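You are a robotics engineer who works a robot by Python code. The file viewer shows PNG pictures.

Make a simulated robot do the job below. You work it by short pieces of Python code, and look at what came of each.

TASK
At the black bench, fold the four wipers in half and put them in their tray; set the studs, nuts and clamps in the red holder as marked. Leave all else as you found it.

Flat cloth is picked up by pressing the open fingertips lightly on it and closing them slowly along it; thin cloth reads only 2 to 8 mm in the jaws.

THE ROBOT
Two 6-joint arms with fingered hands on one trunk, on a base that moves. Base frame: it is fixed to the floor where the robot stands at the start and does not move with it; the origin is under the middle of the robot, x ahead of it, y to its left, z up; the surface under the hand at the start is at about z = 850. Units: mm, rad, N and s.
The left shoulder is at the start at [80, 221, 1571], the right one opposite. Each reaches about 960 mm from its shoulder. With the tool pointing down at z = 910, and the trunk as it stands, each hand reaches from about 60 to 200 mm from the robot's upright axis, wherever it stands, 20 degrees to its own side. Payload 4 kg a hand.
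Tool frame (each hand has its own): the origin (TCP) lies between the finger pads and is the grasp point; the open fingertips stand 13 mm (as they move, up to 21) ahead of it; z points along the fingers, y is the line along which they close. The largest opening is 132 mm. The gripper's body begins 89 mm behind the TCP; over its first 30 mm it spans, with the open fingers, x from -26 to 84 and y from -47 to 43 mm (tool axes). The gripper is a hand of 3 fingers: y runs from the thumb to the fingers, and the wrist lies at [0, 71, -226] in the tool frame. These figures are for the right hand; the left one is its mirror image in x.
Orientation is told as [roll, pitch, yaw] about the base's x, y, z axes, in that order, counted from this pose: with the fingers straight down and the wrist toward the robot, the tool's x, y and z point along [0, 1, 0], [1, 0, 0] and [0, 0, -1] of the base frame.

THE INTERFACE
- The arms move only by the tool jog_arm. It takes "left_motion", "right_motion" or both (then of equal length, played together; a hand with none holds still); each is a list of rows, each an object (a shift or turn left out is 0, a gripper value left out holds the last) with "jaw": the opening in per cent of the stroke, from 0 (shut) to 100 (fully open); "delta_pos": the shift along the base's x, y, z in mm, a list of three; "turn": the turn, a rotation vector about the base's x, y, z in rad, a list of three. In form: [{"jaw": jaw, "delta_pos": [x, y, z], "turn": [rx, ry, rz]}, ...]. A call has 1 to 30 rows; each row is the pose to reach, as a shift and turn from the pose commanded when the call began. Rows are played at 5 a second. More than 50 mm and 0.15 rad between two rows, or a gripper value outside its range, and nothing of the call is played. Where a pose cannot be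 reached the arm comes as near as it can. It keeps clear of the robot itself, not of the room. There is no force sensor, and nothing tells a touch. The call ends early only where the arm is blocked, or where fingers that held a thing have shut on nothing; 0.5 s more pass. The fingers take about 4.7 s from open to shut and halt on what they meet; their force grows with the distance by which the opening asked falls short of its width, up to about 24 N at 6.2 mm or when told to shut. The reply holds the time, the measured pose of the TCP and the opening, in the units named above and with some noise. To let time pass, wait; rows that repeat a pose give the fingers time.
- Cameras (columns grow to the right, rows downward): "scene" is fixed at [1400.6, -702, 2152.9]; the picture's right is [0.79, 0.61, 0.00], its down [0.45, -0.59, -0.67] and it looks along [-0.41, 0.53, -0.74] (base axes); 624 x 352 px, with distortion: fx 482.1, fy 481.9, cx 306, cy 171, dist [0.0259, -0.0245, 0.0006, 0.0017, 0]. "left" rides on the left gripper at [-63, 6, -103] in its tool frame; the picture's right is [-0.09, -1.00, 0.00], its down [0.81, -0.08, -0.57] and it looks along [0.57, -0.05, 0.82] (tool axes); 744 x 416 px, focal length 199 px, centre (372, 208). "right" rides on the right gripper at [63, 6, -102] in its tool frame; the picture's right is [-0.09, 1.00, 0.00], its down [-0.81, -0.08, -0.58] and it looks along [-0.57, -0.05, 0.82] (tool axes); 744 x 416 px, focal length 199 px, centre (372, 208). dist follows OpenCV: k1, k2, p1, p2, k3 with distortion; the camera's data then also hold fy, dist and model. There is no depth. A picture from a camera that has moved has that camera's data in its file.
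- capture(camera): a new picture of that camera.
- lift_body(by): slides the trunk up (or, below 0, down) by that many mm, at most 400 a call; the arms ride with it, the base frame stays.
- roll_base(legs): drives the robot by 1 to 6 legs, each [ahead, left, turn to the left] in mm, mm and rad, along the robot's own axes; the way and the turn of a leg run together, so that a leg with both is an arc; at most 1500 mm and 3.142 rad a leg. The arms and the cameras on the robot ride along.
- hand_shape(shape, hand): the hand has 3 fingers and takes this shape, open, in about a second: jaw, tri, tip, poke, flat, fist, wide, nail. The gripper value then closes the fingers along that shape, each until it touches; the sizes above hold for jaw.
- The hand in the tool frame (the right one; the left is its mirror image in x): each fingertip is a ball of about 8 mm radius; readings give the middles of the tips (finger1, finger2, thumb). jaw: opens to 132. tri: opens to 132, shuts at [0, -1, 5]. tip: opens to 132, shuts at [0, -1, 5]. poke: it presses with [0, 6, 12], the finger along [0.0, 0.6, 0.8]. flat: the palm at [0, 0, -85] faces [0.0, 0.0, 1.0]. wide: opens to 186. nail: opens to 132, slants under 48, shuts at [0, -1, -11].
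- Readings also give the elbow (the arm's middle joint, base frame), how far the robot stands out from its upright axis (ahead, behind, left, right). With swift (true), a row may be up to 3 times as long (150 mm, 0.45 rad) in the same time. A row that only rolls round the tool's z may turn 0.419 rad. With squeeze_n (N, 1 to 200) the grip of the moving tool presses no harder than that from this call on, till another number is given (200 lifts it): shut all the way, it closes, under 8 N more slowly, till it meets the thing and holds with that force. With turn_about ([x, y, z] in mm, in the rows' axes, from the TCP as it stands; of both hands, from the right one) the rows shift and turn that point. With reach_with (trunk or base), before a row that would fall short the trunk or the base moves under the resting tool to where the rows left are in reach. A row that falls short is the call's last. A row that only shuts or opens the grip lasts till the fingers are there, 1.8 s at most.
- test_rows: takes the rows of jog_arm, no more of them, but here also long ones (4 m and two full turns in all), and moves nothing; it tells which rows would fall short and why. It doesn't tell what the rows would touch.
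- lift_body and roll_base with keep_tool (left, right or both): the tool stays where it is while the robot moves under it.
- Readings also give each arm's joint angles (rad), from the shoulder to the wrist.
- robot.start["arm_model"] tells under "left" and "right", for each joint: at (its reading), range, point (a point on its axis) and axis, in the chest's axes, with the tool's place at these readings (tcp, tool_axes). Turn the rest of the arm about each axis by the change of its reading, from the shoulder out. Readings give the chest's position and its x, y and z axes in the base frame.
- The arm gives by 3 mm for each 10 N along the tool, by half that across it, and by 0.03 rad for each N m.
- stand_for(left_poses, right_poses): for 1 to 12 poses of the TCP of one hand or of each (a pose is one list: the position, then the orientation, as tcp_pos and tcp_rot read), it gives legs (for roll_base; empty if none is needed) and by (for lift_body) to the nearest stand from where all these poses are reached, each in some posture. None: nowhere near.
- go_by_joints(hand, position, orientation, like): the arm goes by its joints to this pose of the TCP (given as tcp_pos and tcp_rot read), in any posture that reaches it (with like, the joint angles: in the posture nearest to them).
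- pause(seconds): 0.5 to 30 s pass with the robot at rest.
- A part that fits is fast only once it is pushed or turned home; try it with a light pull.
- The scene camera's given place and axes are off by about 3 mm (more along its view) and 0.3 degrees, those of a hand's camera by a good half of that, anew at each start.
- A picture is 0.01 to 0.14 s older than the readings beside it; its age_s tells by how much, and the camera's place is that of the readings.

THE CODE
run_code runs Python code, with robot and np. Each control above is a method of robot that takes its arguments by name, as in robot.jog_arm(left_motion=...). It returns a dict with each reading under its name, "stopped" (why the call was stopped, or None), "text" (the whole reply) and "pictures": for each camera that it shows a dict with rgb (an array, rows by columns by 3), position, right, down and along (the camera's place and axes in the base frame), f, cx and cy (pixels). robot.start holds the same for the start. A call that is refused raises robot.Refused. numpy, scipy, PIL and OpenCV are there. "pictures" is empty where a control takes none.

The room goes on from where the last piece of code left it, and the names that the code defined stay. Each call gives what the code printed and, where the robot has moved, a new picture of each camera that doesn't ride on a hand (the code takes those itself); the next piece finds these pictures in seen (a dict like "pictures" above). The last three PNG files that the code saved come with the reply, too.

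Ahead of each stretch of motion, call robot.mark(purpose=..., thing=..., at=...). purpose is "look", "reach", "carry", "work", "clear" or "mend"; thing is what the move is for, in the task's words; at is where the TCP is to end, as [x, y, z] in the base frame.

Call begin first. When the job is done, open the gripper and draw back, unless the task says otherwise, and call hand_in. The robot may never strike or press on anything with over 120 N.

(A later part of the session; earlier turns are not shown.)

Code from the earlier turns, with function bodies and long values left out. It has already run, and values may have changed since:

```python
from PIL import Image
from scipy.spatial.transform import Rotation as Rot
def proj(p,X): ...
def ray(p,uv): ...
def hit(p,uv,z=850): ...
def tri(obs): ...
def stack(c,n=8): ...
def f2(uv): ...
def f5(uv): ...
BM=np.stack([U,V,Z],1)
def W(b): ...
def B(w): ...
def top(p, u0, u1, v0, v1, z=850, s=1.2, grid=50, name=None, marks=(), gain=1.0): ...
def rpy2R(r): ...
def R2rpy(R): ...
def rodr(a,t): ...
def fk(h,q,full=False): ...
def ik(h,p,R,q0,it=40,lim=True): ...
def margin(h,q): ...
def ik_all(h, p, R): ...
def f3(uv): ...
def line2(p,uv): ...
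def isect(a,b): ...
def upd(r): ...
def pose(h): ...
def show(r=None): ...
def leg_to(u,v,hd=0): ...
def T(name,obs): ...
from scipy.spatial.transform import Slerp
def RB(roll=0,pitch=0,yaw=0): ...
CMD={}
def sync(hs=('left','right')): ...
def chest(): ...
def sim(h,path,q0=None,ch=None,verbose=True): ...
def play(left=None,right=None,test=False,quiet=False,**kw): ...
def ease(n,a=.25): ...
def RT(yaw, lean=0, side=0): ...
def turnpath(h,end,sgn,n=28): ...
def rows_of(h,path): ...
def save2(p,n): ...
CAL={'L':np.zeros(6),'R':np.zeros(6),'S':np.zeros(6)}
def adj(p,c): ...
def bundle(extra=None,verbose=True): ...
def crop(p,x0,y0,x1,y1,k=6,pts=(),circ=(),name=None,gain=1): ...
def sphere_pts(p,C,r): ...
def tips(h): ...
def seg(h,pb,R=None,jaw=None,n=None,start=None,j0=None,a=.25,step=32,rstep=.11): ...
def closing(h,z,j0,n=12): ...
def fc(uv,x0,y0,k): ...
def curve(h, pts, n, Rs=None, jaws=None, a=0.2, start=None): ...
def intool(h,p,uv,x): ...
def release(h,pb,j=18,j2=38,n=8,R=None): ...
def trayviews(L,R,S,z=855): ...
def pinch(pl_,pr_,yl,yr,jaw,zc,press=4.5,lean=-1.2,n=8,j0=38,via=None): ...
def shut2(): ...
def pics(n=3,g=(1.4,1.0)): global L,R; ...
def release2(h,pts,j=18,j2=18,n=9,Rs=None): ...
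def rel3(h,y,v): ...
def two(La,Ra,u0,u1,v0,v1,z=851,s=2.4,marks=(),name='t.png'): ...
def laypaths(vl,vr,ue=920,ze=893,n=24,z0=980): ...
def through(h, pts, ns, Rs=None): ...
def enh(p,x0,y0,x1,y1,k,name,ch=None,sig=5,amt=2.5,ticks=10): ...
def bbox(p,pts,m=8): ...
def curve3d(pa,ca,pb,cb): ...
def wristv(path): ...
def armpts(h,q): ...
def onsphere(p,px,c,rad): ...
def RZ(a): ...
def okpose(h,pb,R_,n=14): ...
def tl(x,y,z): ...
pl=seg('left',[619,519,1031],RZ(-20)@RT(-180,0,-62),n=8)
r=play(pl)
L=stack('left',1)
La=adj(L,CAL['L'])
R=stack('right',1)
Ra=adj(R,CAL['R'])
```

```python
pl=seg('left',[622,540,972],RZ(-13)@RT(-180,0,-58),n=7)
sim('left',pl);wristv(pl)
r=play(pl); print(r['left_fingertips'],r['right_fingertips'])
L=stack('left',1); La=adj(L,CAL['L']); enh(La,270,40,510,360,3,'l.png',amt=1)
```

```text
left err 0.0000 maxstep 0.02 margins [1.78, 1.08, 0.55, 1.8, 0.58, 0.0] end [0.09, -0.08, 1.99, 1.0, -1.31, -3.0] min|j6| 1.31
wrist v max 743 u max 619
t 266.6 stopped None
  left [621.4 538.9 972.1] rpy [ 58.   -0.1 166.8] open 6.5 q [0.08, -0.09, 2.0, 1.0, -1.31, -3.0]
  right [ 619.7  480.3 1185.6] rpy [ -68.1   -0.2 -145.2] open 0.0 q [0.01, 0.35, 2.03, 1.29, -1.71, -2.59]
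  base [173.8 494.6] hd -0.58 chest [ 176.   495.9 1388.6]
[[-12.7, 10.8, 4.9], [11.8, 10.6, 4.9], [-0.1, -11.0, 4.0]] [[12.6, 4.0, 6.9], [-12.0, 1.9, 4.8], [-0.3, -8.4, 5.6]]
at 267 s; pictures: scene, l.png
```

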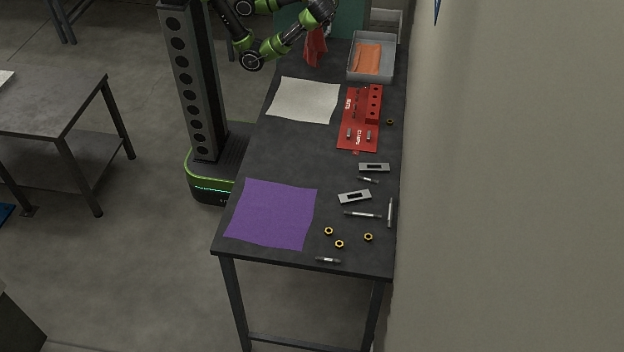

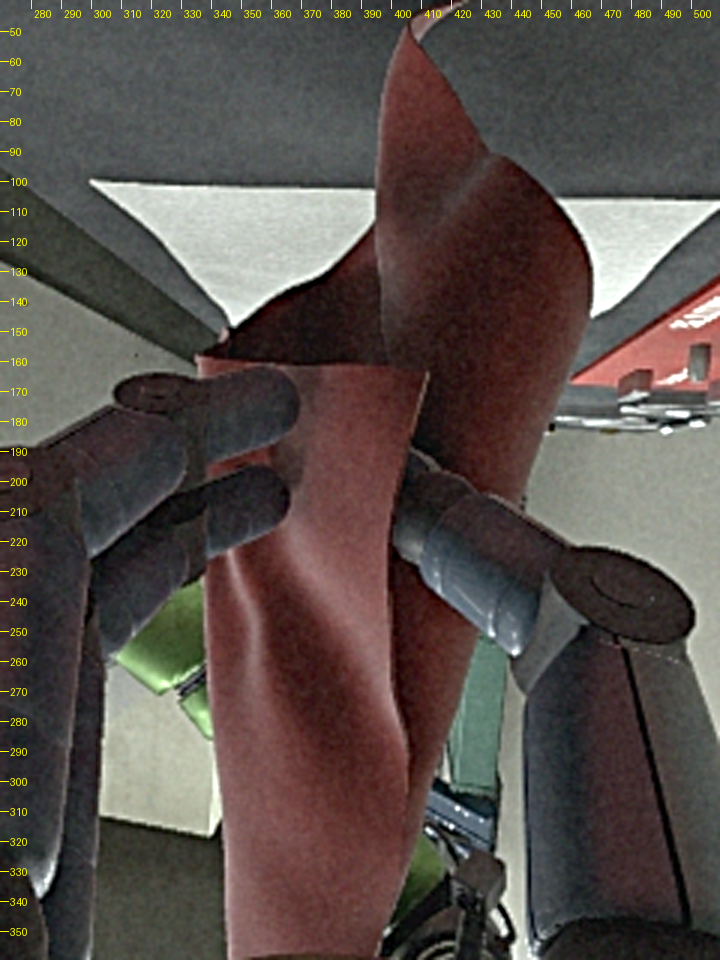

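```python
r=play([CMD['left']+(0,)],squeeze_n=12,quiet=True); print(r['left_fingertips'])
robot.mark(purpose='mend',thing='pink wiper',at=W([680,690,1135]).tolist())
def tipoff(R_): return (BM.T@R_)@np.array([0,0,5.])
pL0,RL0=CMD['left'];pR0,RR0=CMD['right']
aL=B(pL0)+tipoff(RL0); aR=B(pR0)+tipoff(RR0); d0=aL-aR; print(np.linalg.norm(d0))
RL1=RT(-168,6,-8);RR1=RT(180,4,35)
n=20; pl=[];pr=[]
sl=Slerp([0,1],Rot.from_matrix([RL0,RL1]));sr=Slerp([0,1],Rot.from_matrix([RR0,RR1]))
th0=np.arctan2(d0[1],-d0[2])
for s in ease(n,.25):
    a=aR+(np.array([680,470,1135])-aR)*s; th=th0+(np.pi/2-th0)*s; D=np.linalg.norm(d0)+(214-np.linalg.norm(d0))*min(1,s*3)
    b=a+np.array([d0[0]*(1-s),D*np.sin(th),-D*np.cos(th)])
    Rl_,Rr_=sl(s).as_matrix(),sr(s).as_matrix()
    pl.append((W(b-tipoff(Rl_)),Rl_,None));pr.append((W(a-tipoff(Rr_)),Rr_,None))
sim('left',pl);sim('right',pr);wristv(pl)
r=play(pl,pr); print(r['left_fingertips'],r['right_fingertips'])
pics(1); S=stack('scene',2); Sa=adj(S,CAL['S']); enh(Sa,280,0,370,80,10,'s.png',amt=1)
```

```text
[[-12.0, 5.8, 7.1], [11.9, 3.8, 5.8], [0.0, -6.2, 5.0]]
220.05800978851568
left err 0.0000 maxstep 0.08 margins [1.69, 1.08, 0.18, 1.88, 0.03, 0.0] end [-0.03, 0.37, 2.39, -0.06, -1.98, -2.88] min|j6| 1.32
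right err 0.0001 maxstep 0.07 margins [1.67, 1.45, 0.25, 1.59, 0.3, 0.4] end [-0.2, 0.3, 2.32, 0.3, -1.7, -2.54] min|j6| 1.70
wrist v max 773 u max 595
t 277.3 stopped None
  left [ 679.8  684.  1139.8] rpy [   9.1    4.2 -167.6] open 0.0 q [-0.04, 0.37, 2.4, -0.07, -1.99, -2.88]
  right [ 679.3  467.8 1139.5] rpy [-35.    3.8 179. ] open 0.0 q [-0.2, 0.3, 2.34, 0.3, -1.7, -2.54]
  base [173.8 494.6] hd -0.58 chest [ 176.6  496.2 1388.6]
[[-12.0, 5.8, 7.1], [12.1, 3.1, 6.0], [0.0, -6.2, 5.0]] [[12.6, 4.0, 6.9], [-12.0, 1.9, 4.8], [-0.4, -6.7, 5.1]]
at 280 s; pictures: scene, l.png, r.png, s.png
```

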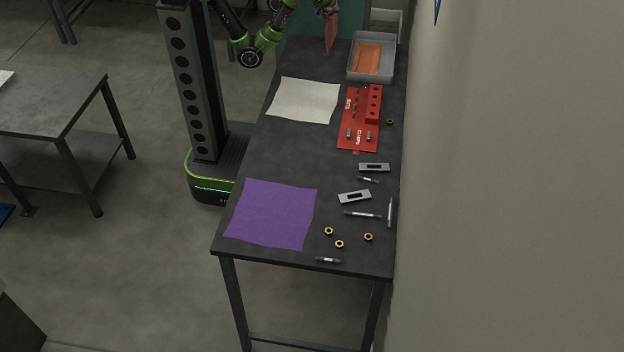

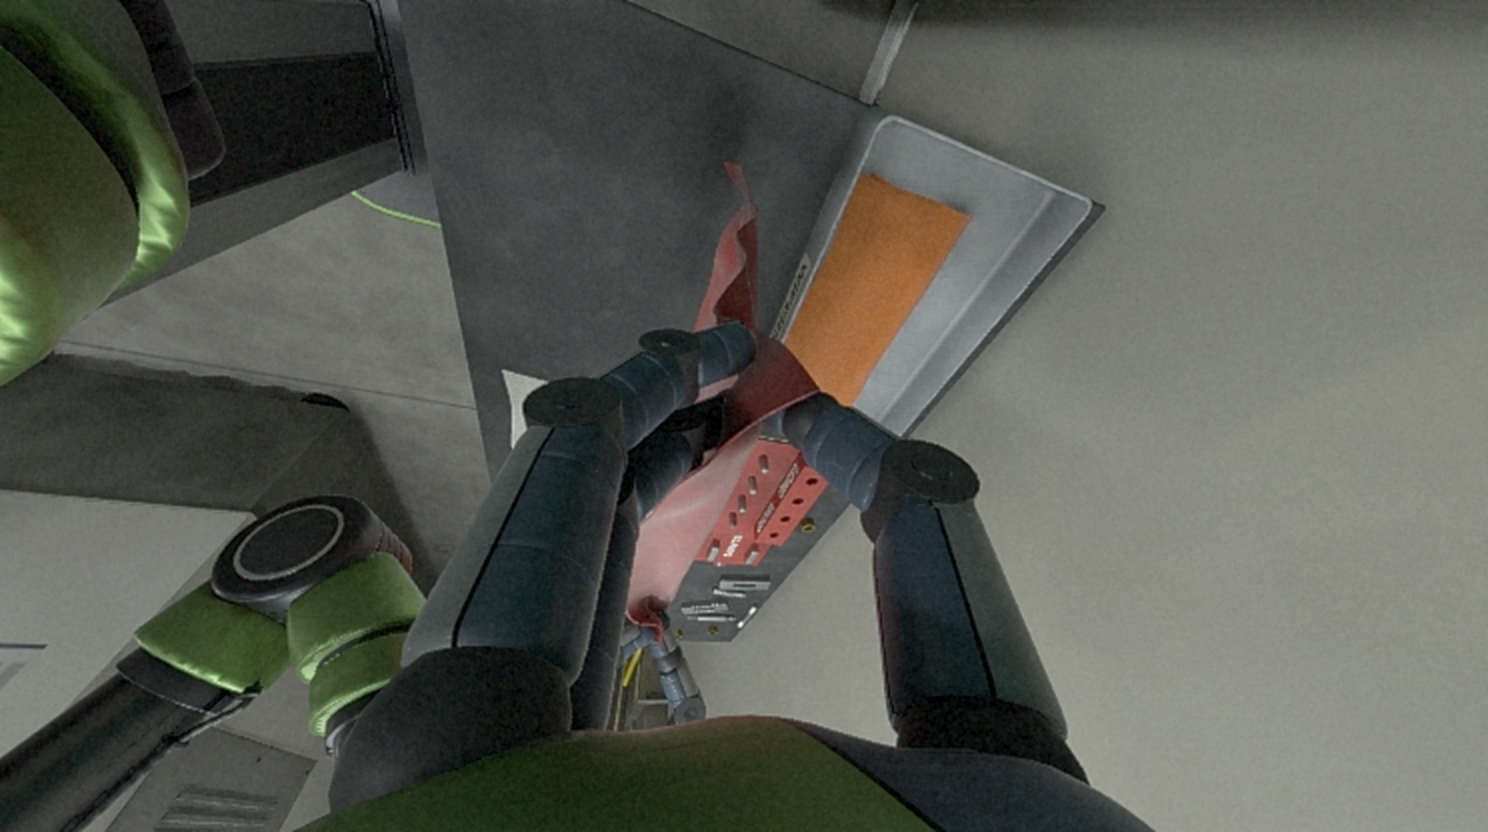

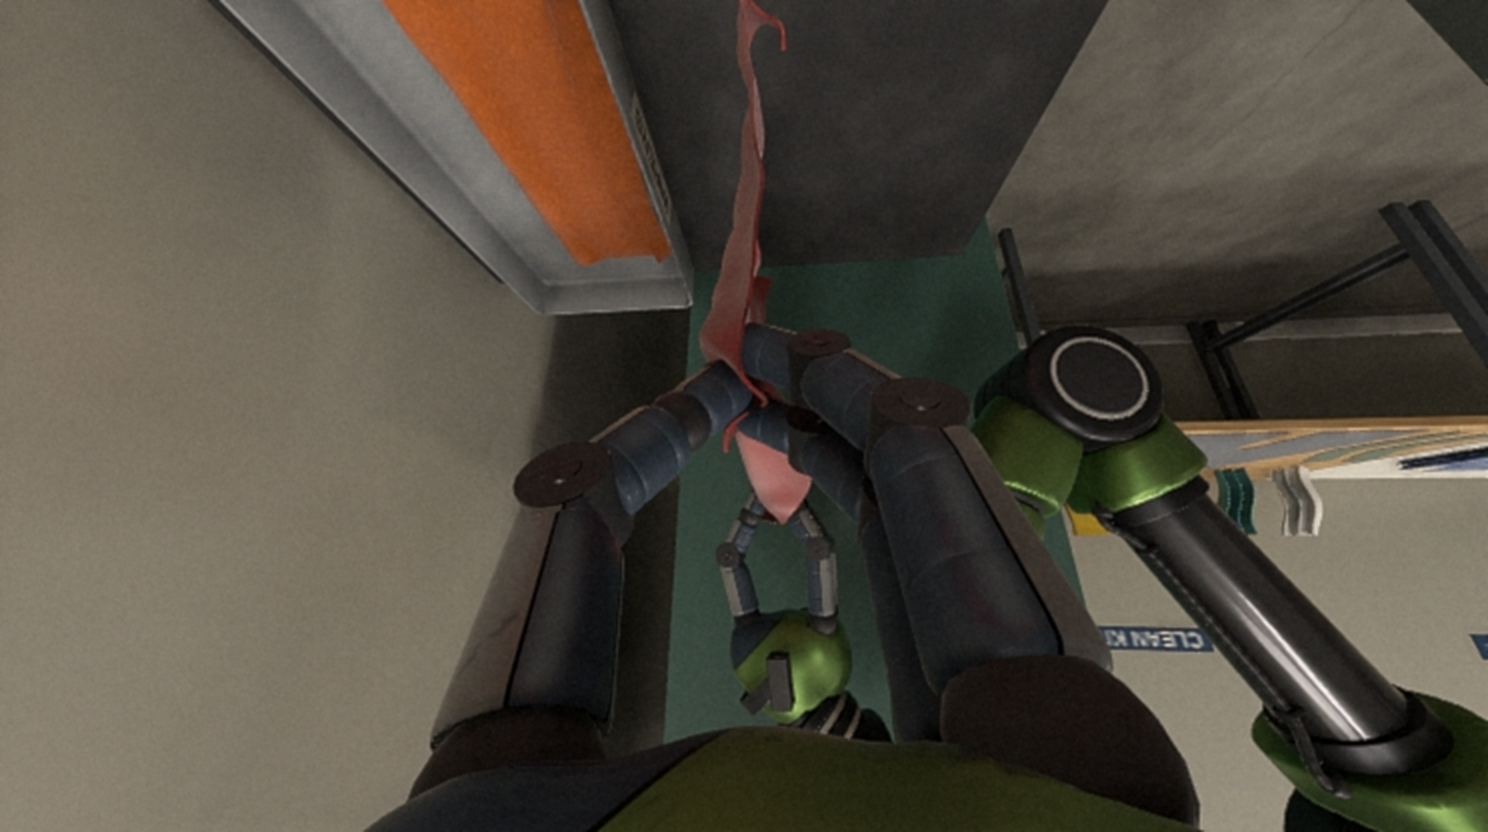

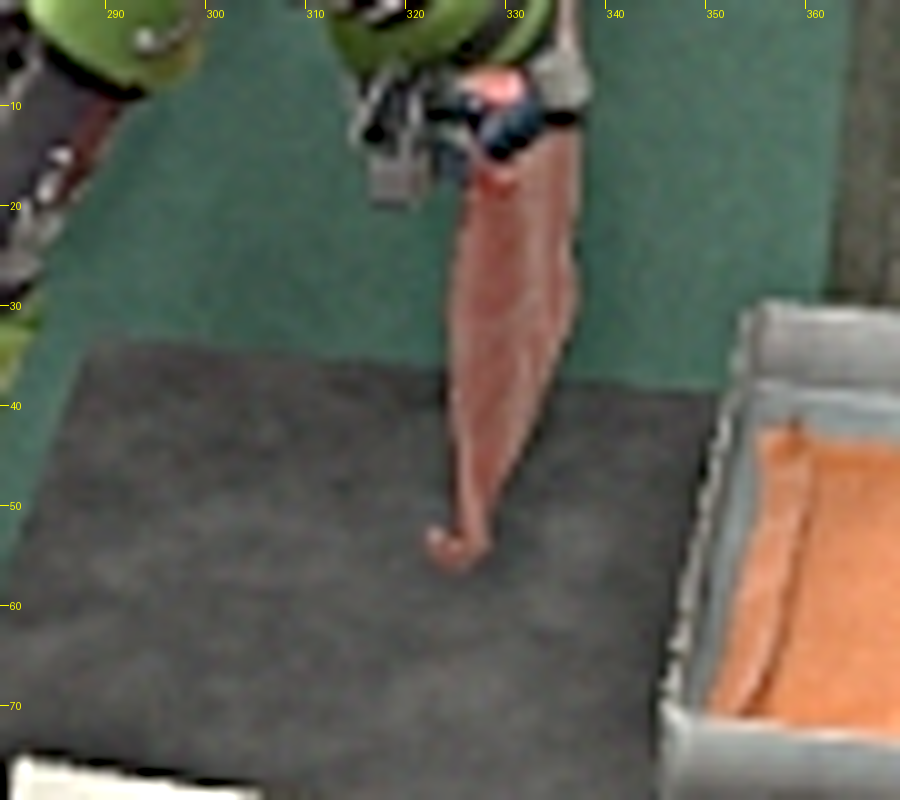

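```python
robot.mark(purpose='carry',thing='pink wiper',at=W([820,696,1130]).tolist())
def two_paths(pts,n,leans,sidesR,vl=696,vr=476,yl=-167,sl=-5,a=.2):
    # pts: (u,z) of the pinch points; offsets for the tips are taken off
    out=[]
    for h,v,y,sd in(('left',vl,yl,[sl]*len(pts)),('right',vr,180,sidesR)):
        Rs=[RT(y,l,s) for l,s in zip(leans,sd)]
        out.append(curve(h,[np.array([u,v,z])-tipoff(R_) for (u,z),R_ in zip(pts,Rs)],n,Rs=Rs,a=a))
    return out
pl,pr=two_paths([(730,1158),(795,1158),(820,1122)],14,[6,6,6],[32,30,28],a=.35)
sim('left',pl);sim('right',pr);wristv(pl)
r=play(pl,pr); print(r['left_fingertips'],r['right_fingertips'])
```

```text
left err 0.0000 maxstep 0.06 margins [1.83, 1.54, 0.19, 2.75, 0.02, 0.08] end [-0.02, 0.58, 1.91, -0.1, -1.71, -2.9] min|j6| 1.71
right err 0.0000 maxstep 0.06 margins [1.65, 1.46, 0.26, 2.57, 0.3, 0.33] end [-0.21, 0.55, 1.85, 0.2, -1.5, -2.68] min|j6| 1.50
wrist v max 702 u max 727
t 283.7 stopped None
  left [ 820.2  695.2 1126.8] rpy [   6.1    4.7 -166.6] open 0.0 q [-0.03, 0.57, 1.93, -0.11, -1.72, -2.9]
  right [ 819.4  475.3 1127. ] rpy [-28.3   5.4 178.8] open 0.0 q [-0.21, 0.55, 1.87, 0.2, -1.52, -2.67]
  base [173.8 494.6] hd -0.58 chest [ 177.8  496.3 1388.6]
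[[-12.0, 5.8, 7.1], [11.3, 3.9, 5.2], [0.0, -6.2, 5.0]] [[12.6, 4.0, 6.9], [-12.0, 1.9, 4.8], [-0.4, -6.7, 5.1]]
at 284 s; pictures: scene
```

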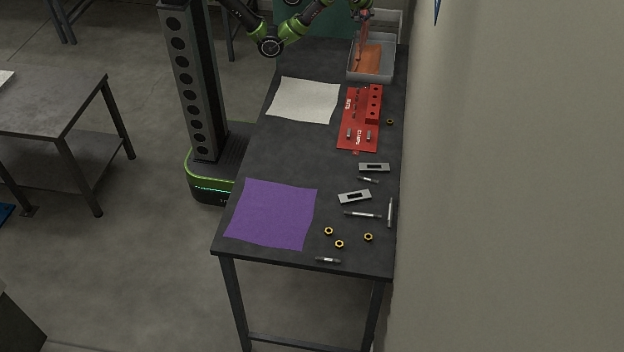

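```python
pics(2); S=stack('scene',4); La,Ra,Sa=adj(L,CAL['L']),adj(R,CAL['R']),adj(S,CAL['S']); enh(Sa,330,0,405,90,10,'s.png',amt=1)
```

```text
at 289 s; pictures: l.png, r.png, s.png
```

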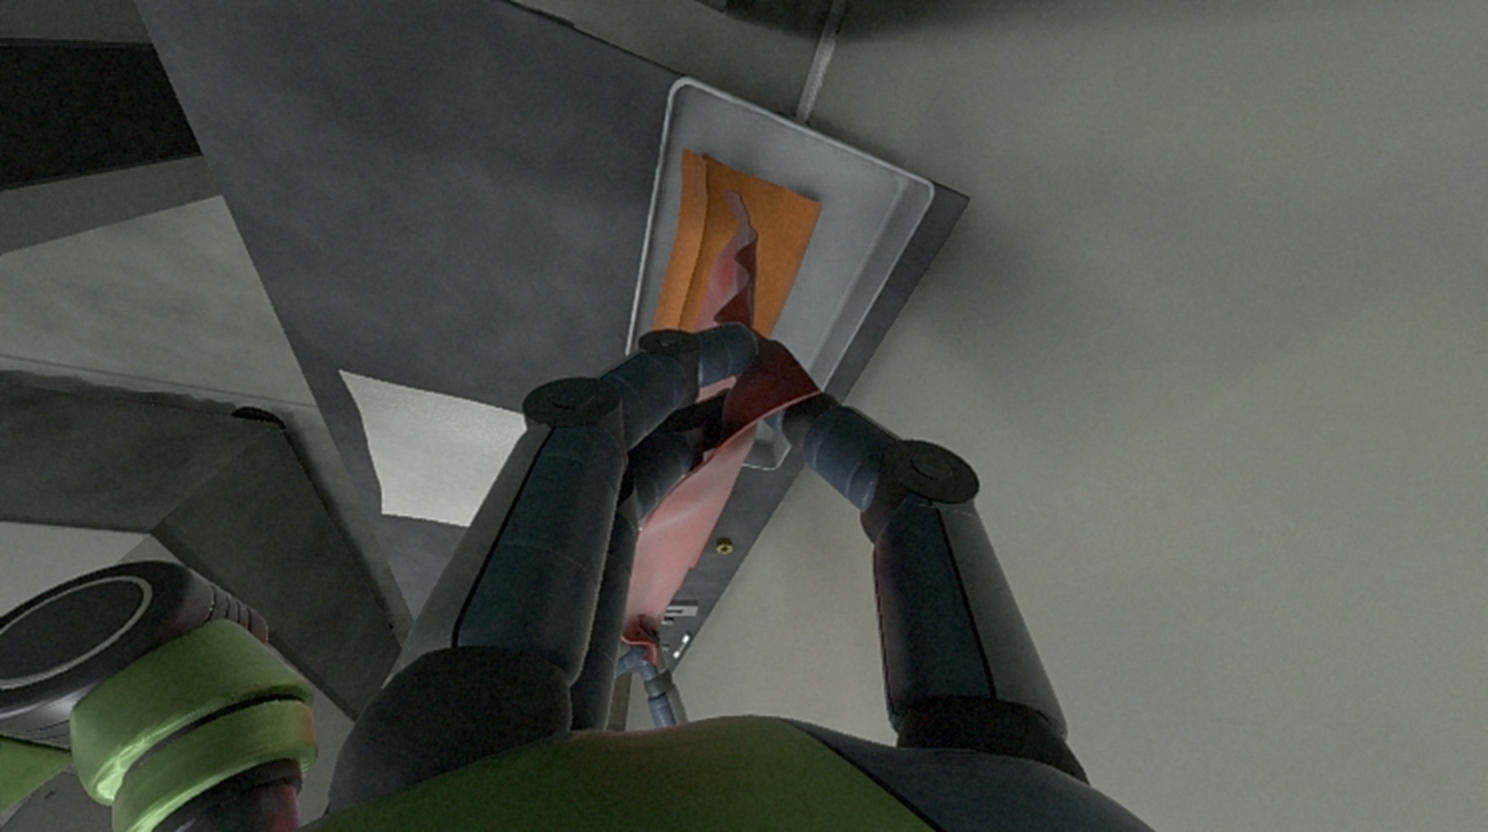

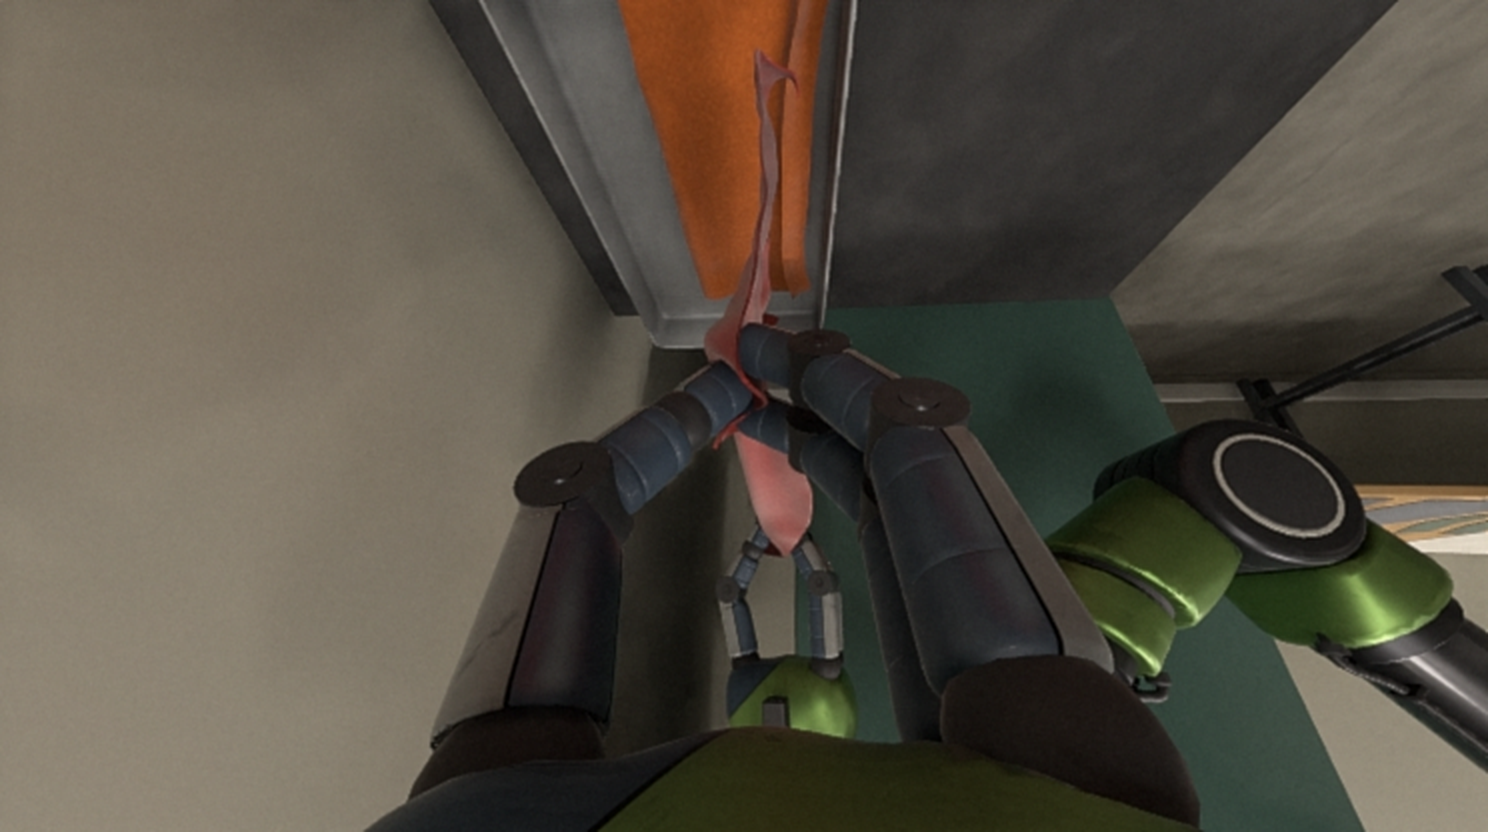

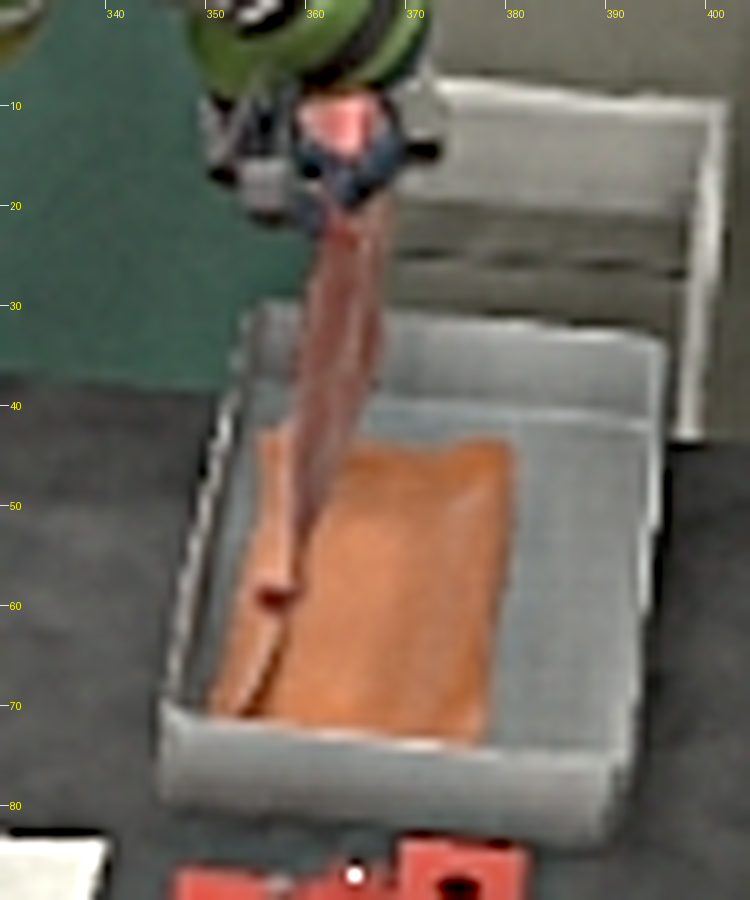

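```python
L=stack('left',3);R=stack('right',3);La,Ra=adj(L,CAL['L']),adj(R,CAL['R'])
enh(La,340,85,400,175,8,'l.png');enh(Ra,345,15,420,185,5,'r.png')
T('C4',[(La,(364,96)),(Ra,(389,160))]);T('C3 bend',[(Ra,(379,26)),(Sa,(358.5,60))]);T('C3 tip',[(Ra,(398,43)),(Sa,(355,58))])
```

```text
C4 [820.5 703.9 906.4] [[-1.0, -0.3], [-0.7, 0.1]]
C3 bend [819.9 467.  935.2] [[1.5, -0.5], [0.4, -0.0]]
C3 tip [802.1 485.2 930.5] [[0.3, -0.1], [0.1, 0.0]]
at 294 s; pictures: l.png, r.png
```

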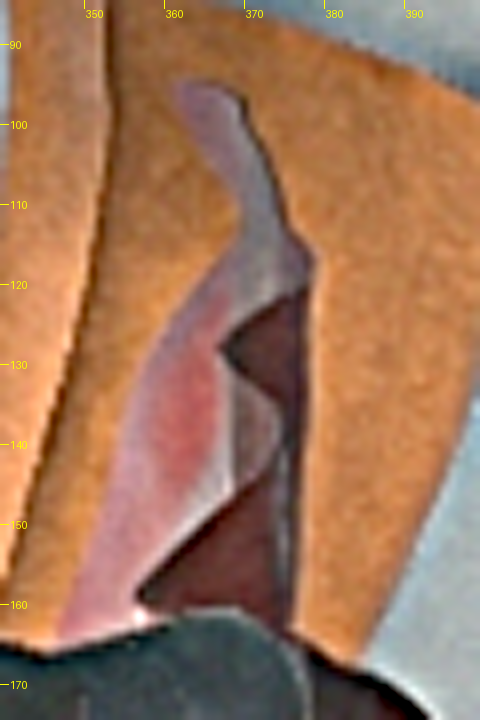

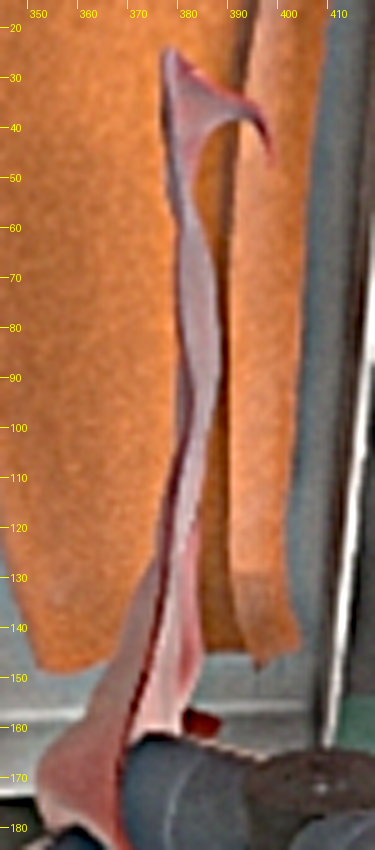

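```python
robot.mark(purpose='work',thing='pink wiper',at=W([950,696,962]).tolist())
pl,pr=two_paths([(820,1095),(830,1063),(868,1036),(913,992),(950,957)],16,[6,6,8,12,16],[26,24,20,17,15],a=.25)
sim('left',pl);sim('right',pr)
r=play(pl,pr); print(r['left_fingertips'],r['right_fingertips'])
pics(3); S=stack('scene',4); La,Ra,Sa=adj(L,CAL['L']),adj(R,CAL['R']),adj(S,CAL['S']); enh(Sa,330,10,410,90,10,'s.png',amt=1)
```

```text
left err 0.0000 maxstep 0.07 margins [1.84, 1.6, 0.65, 2.73, 0.31, 0.1] end [-0.02, 0.55, 1.33, -0.14, -0.94, -2.8] min|j6| 0.94
right err 0.0000 maxstep 0.07 margins [1.61, 1.55, 0.71, 2.67, 0.51, 0.22] end [-0.26, 0.61, 1.21, -0.05, -0.82, -2.77] min|j6| 0.82
t 298.4 stopped None
  left [948.7 694.9 961.1] rpy [   8.5   14.4 -166. ] open 0.0 q [-0.03, 0.54, 1.36, -0.14, -0.95, -2.8]
  right [948.  477.  962.4] rpy [-15.5  15.6 178.1] open 0.0 q [-0.26, 0.6, 1.24, -0.05, -0.84, -2.78]
  base [173.8 494.6] hd -0.58 chest [ 178.2  496.4 1388.6]
[[-12.0, 5.8, 7.1], [11.3, 3.9, 5.2], [0.0, -6.2, 5.0]] [[12.6, 4.0, 6.9], [-12.0, 1.9, 4.8], [-0.4, -6.7, 5.1]]
at 302 s; pictures: scene, l.png, r.png, s.png
```

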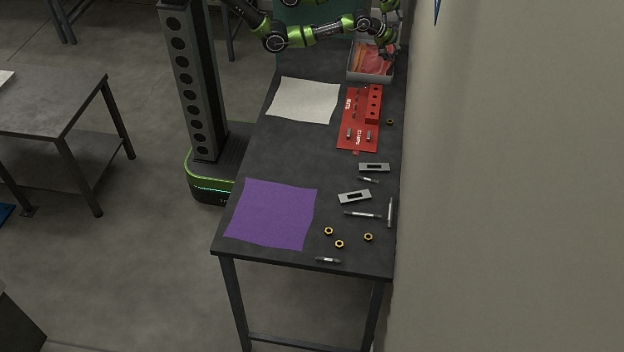

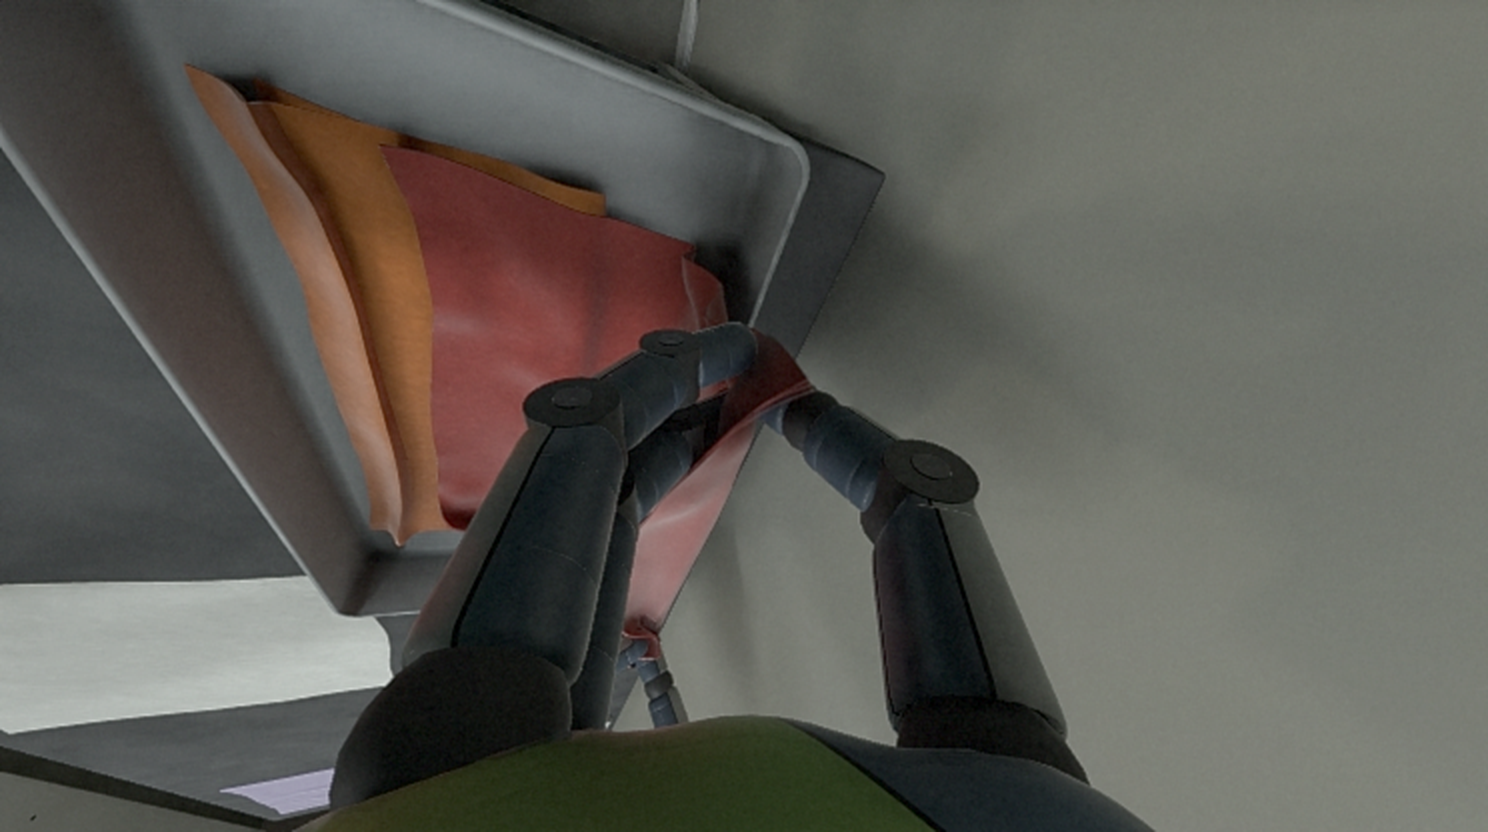

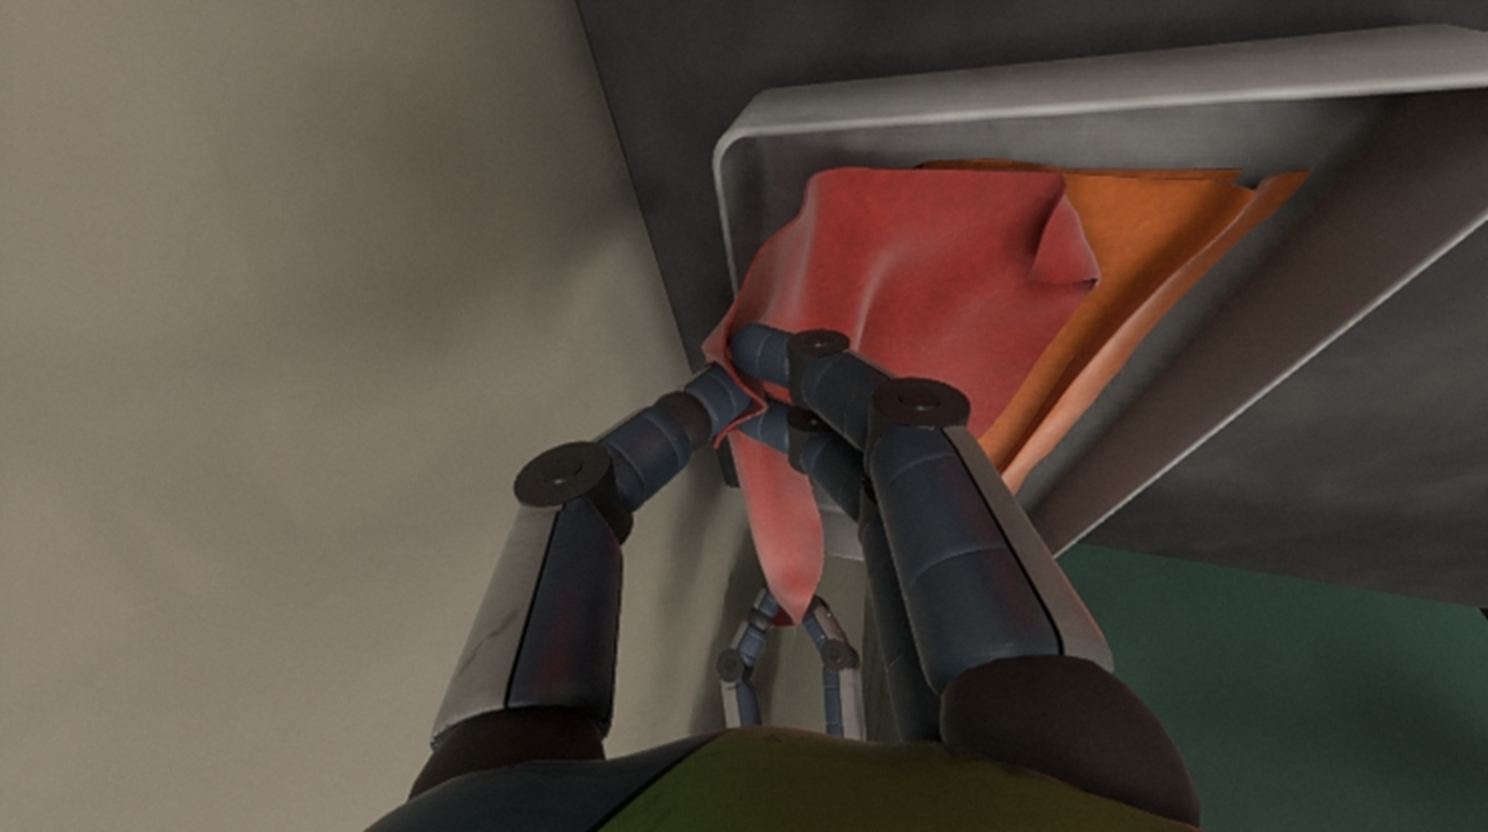

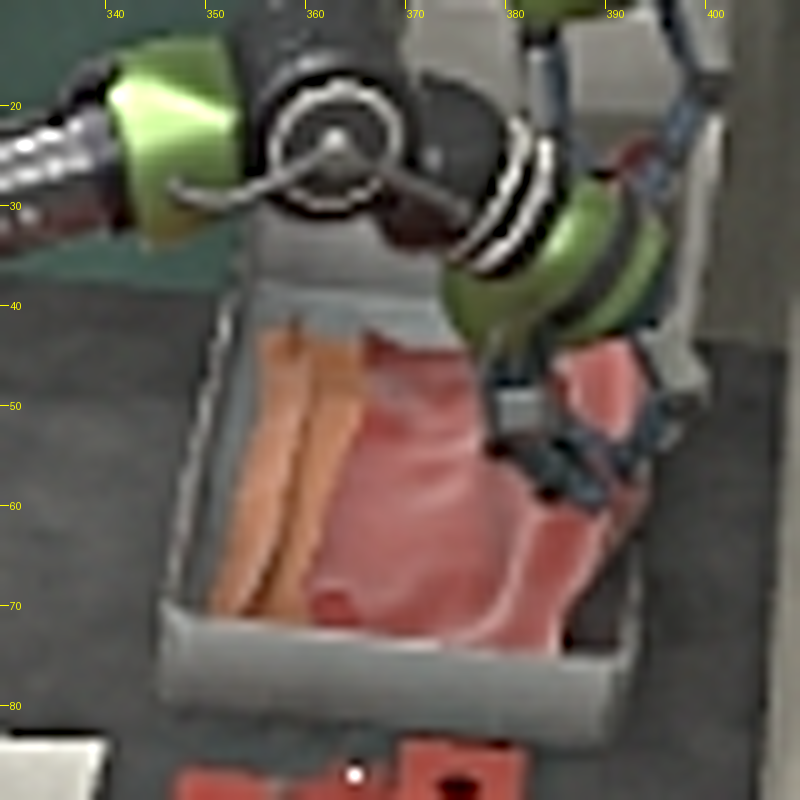

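```python
def tv(z=862,g=(1.5,1.1),s=3):
    ims=[top(adj(p,CAL[k]),770,980,425,765,z=z,s=s,grid=20,gain=g_) for p,k,g_ in((L,'L',g[0]),(R,'R',g[1]))]
    I=Image.new('RGB',(ims[0].width,ims[0].height*2)); I.paste(ims[0],(0,0)); I.paste(ims[1],(0,ims[0].height)); I.save('t.png')
tv(862)
```

```text
at 302 s; pictures: t.png
```

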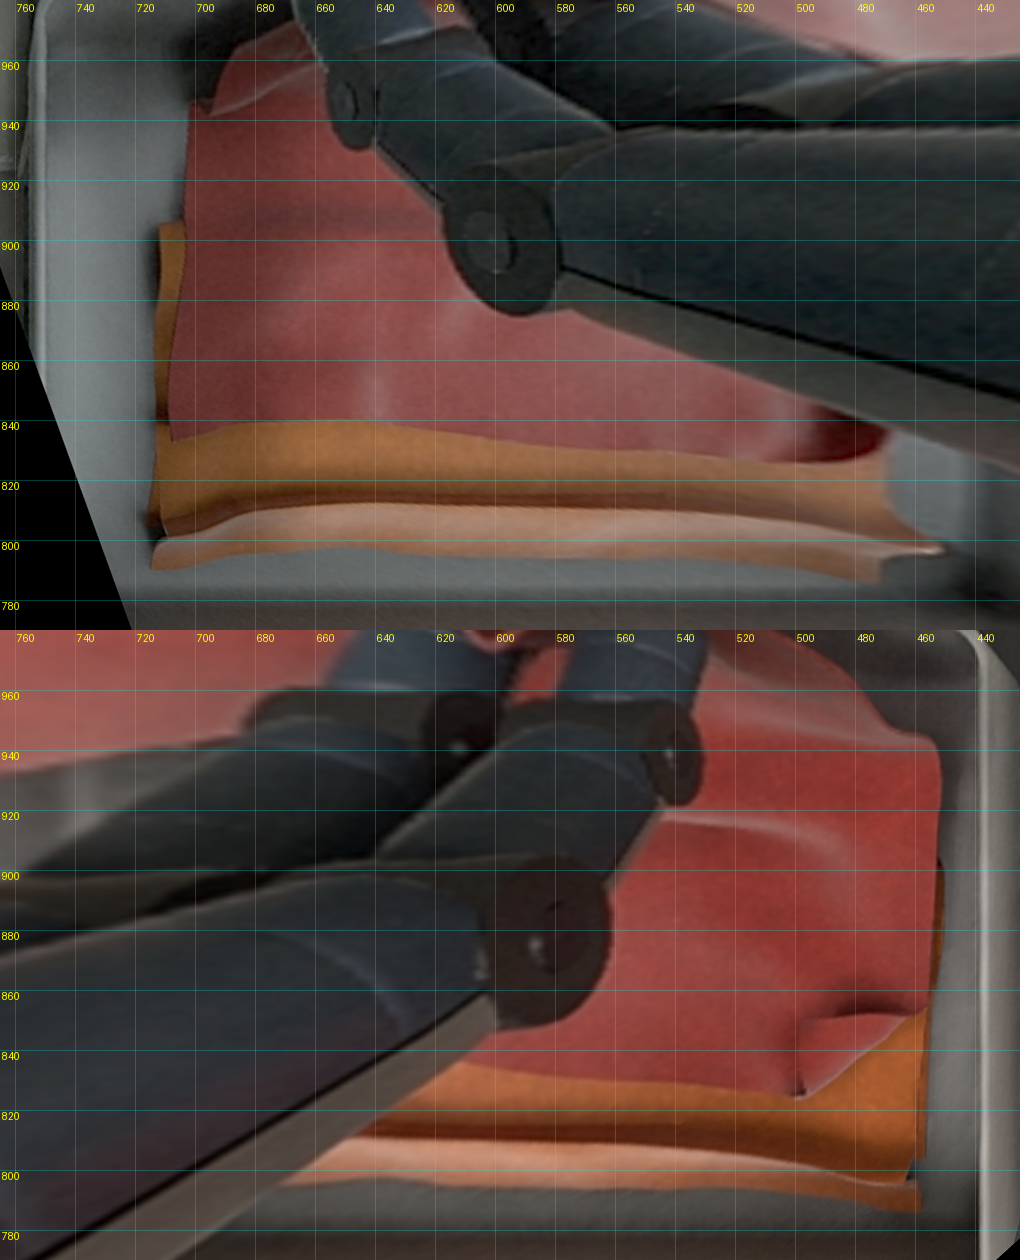

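```python
robot.mark(purpose='work',thing='pink wiper',at=W([846,688,878]).tolist())
ln=[18,20,22,24,24]
pl=curve('left',[np.array(p)-tipoff(RT(-167,l,-5)) for p,l in zip([(932,694,955),(902,692,938),(872,690,908),(853,688,884),(848,688,874)],ln)],13,Rs=[RT(-167,l,-5) for l in ln],a=.25)
pr=curve('right',[np.array(p)-tipoff(RT(180,l,10)) for p,l in zip([(932,475,957),(900,474,942),(868,472,912),(849,471,889),(843,471,879)],ln)],13,Rs=[RT(180,l,s) for l,s in zip(ln,(14,12,10,8,8))],a=.25)
sim('left',pl);sim('right',pr)
r=play(pl,pr); print(r['left_fingertips'],r['right_fingertips'])
pics(3); S=stack('scene',4); Sa=adj(S,CAL['S']); enh(Sa,330,10,410,90,10,'s.png',amt=1)
```

```text
left err 0.0001 maxstep 0.06 margins [1.82, 1.31, 0.93, 2.64, 1.07, 0.2] end [-0.05, 0.15, 1.62, -0.22, -0.7, -2.7] min|j6| 0.70
right err 0.0001 maxstep 0.06 margins [1.49, 1.38, 1.03, 2.47, 1.17, 0.23] end [-0.38, 0.23, 1.53, -0.39, -0.69, -2.56] min|j6| 0.69
t 305.8 stopped None
  left [846.5 687.1 878.2] rpy [  10.7   22.2 -165.1] open 0.0 q [-0.06, 0.15, 1.64, -0.23, -0.7, -2.7]
  right [840.8 471.9 884.2] rpy [ -8.5  23.7 178.1] open 0.0 q [-0.38, 0.22, 1.54, -0.39, -0.7, -2.56]
  base [173.8 494.6] hd -0.58 chest [ 176.6  496.4 1388.6]
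[[-12.0, 5.8, 7.1], [11.3, 3.9, 5.2], [0.0, -6.2, 5.0]] [[12.6, 4.0, 6.9], [-12.0, 1.9, 4.8], [-0.4, -6.7, 5.1]]
at 310 s; pictures: scene, l.png, r.png, s.png
```

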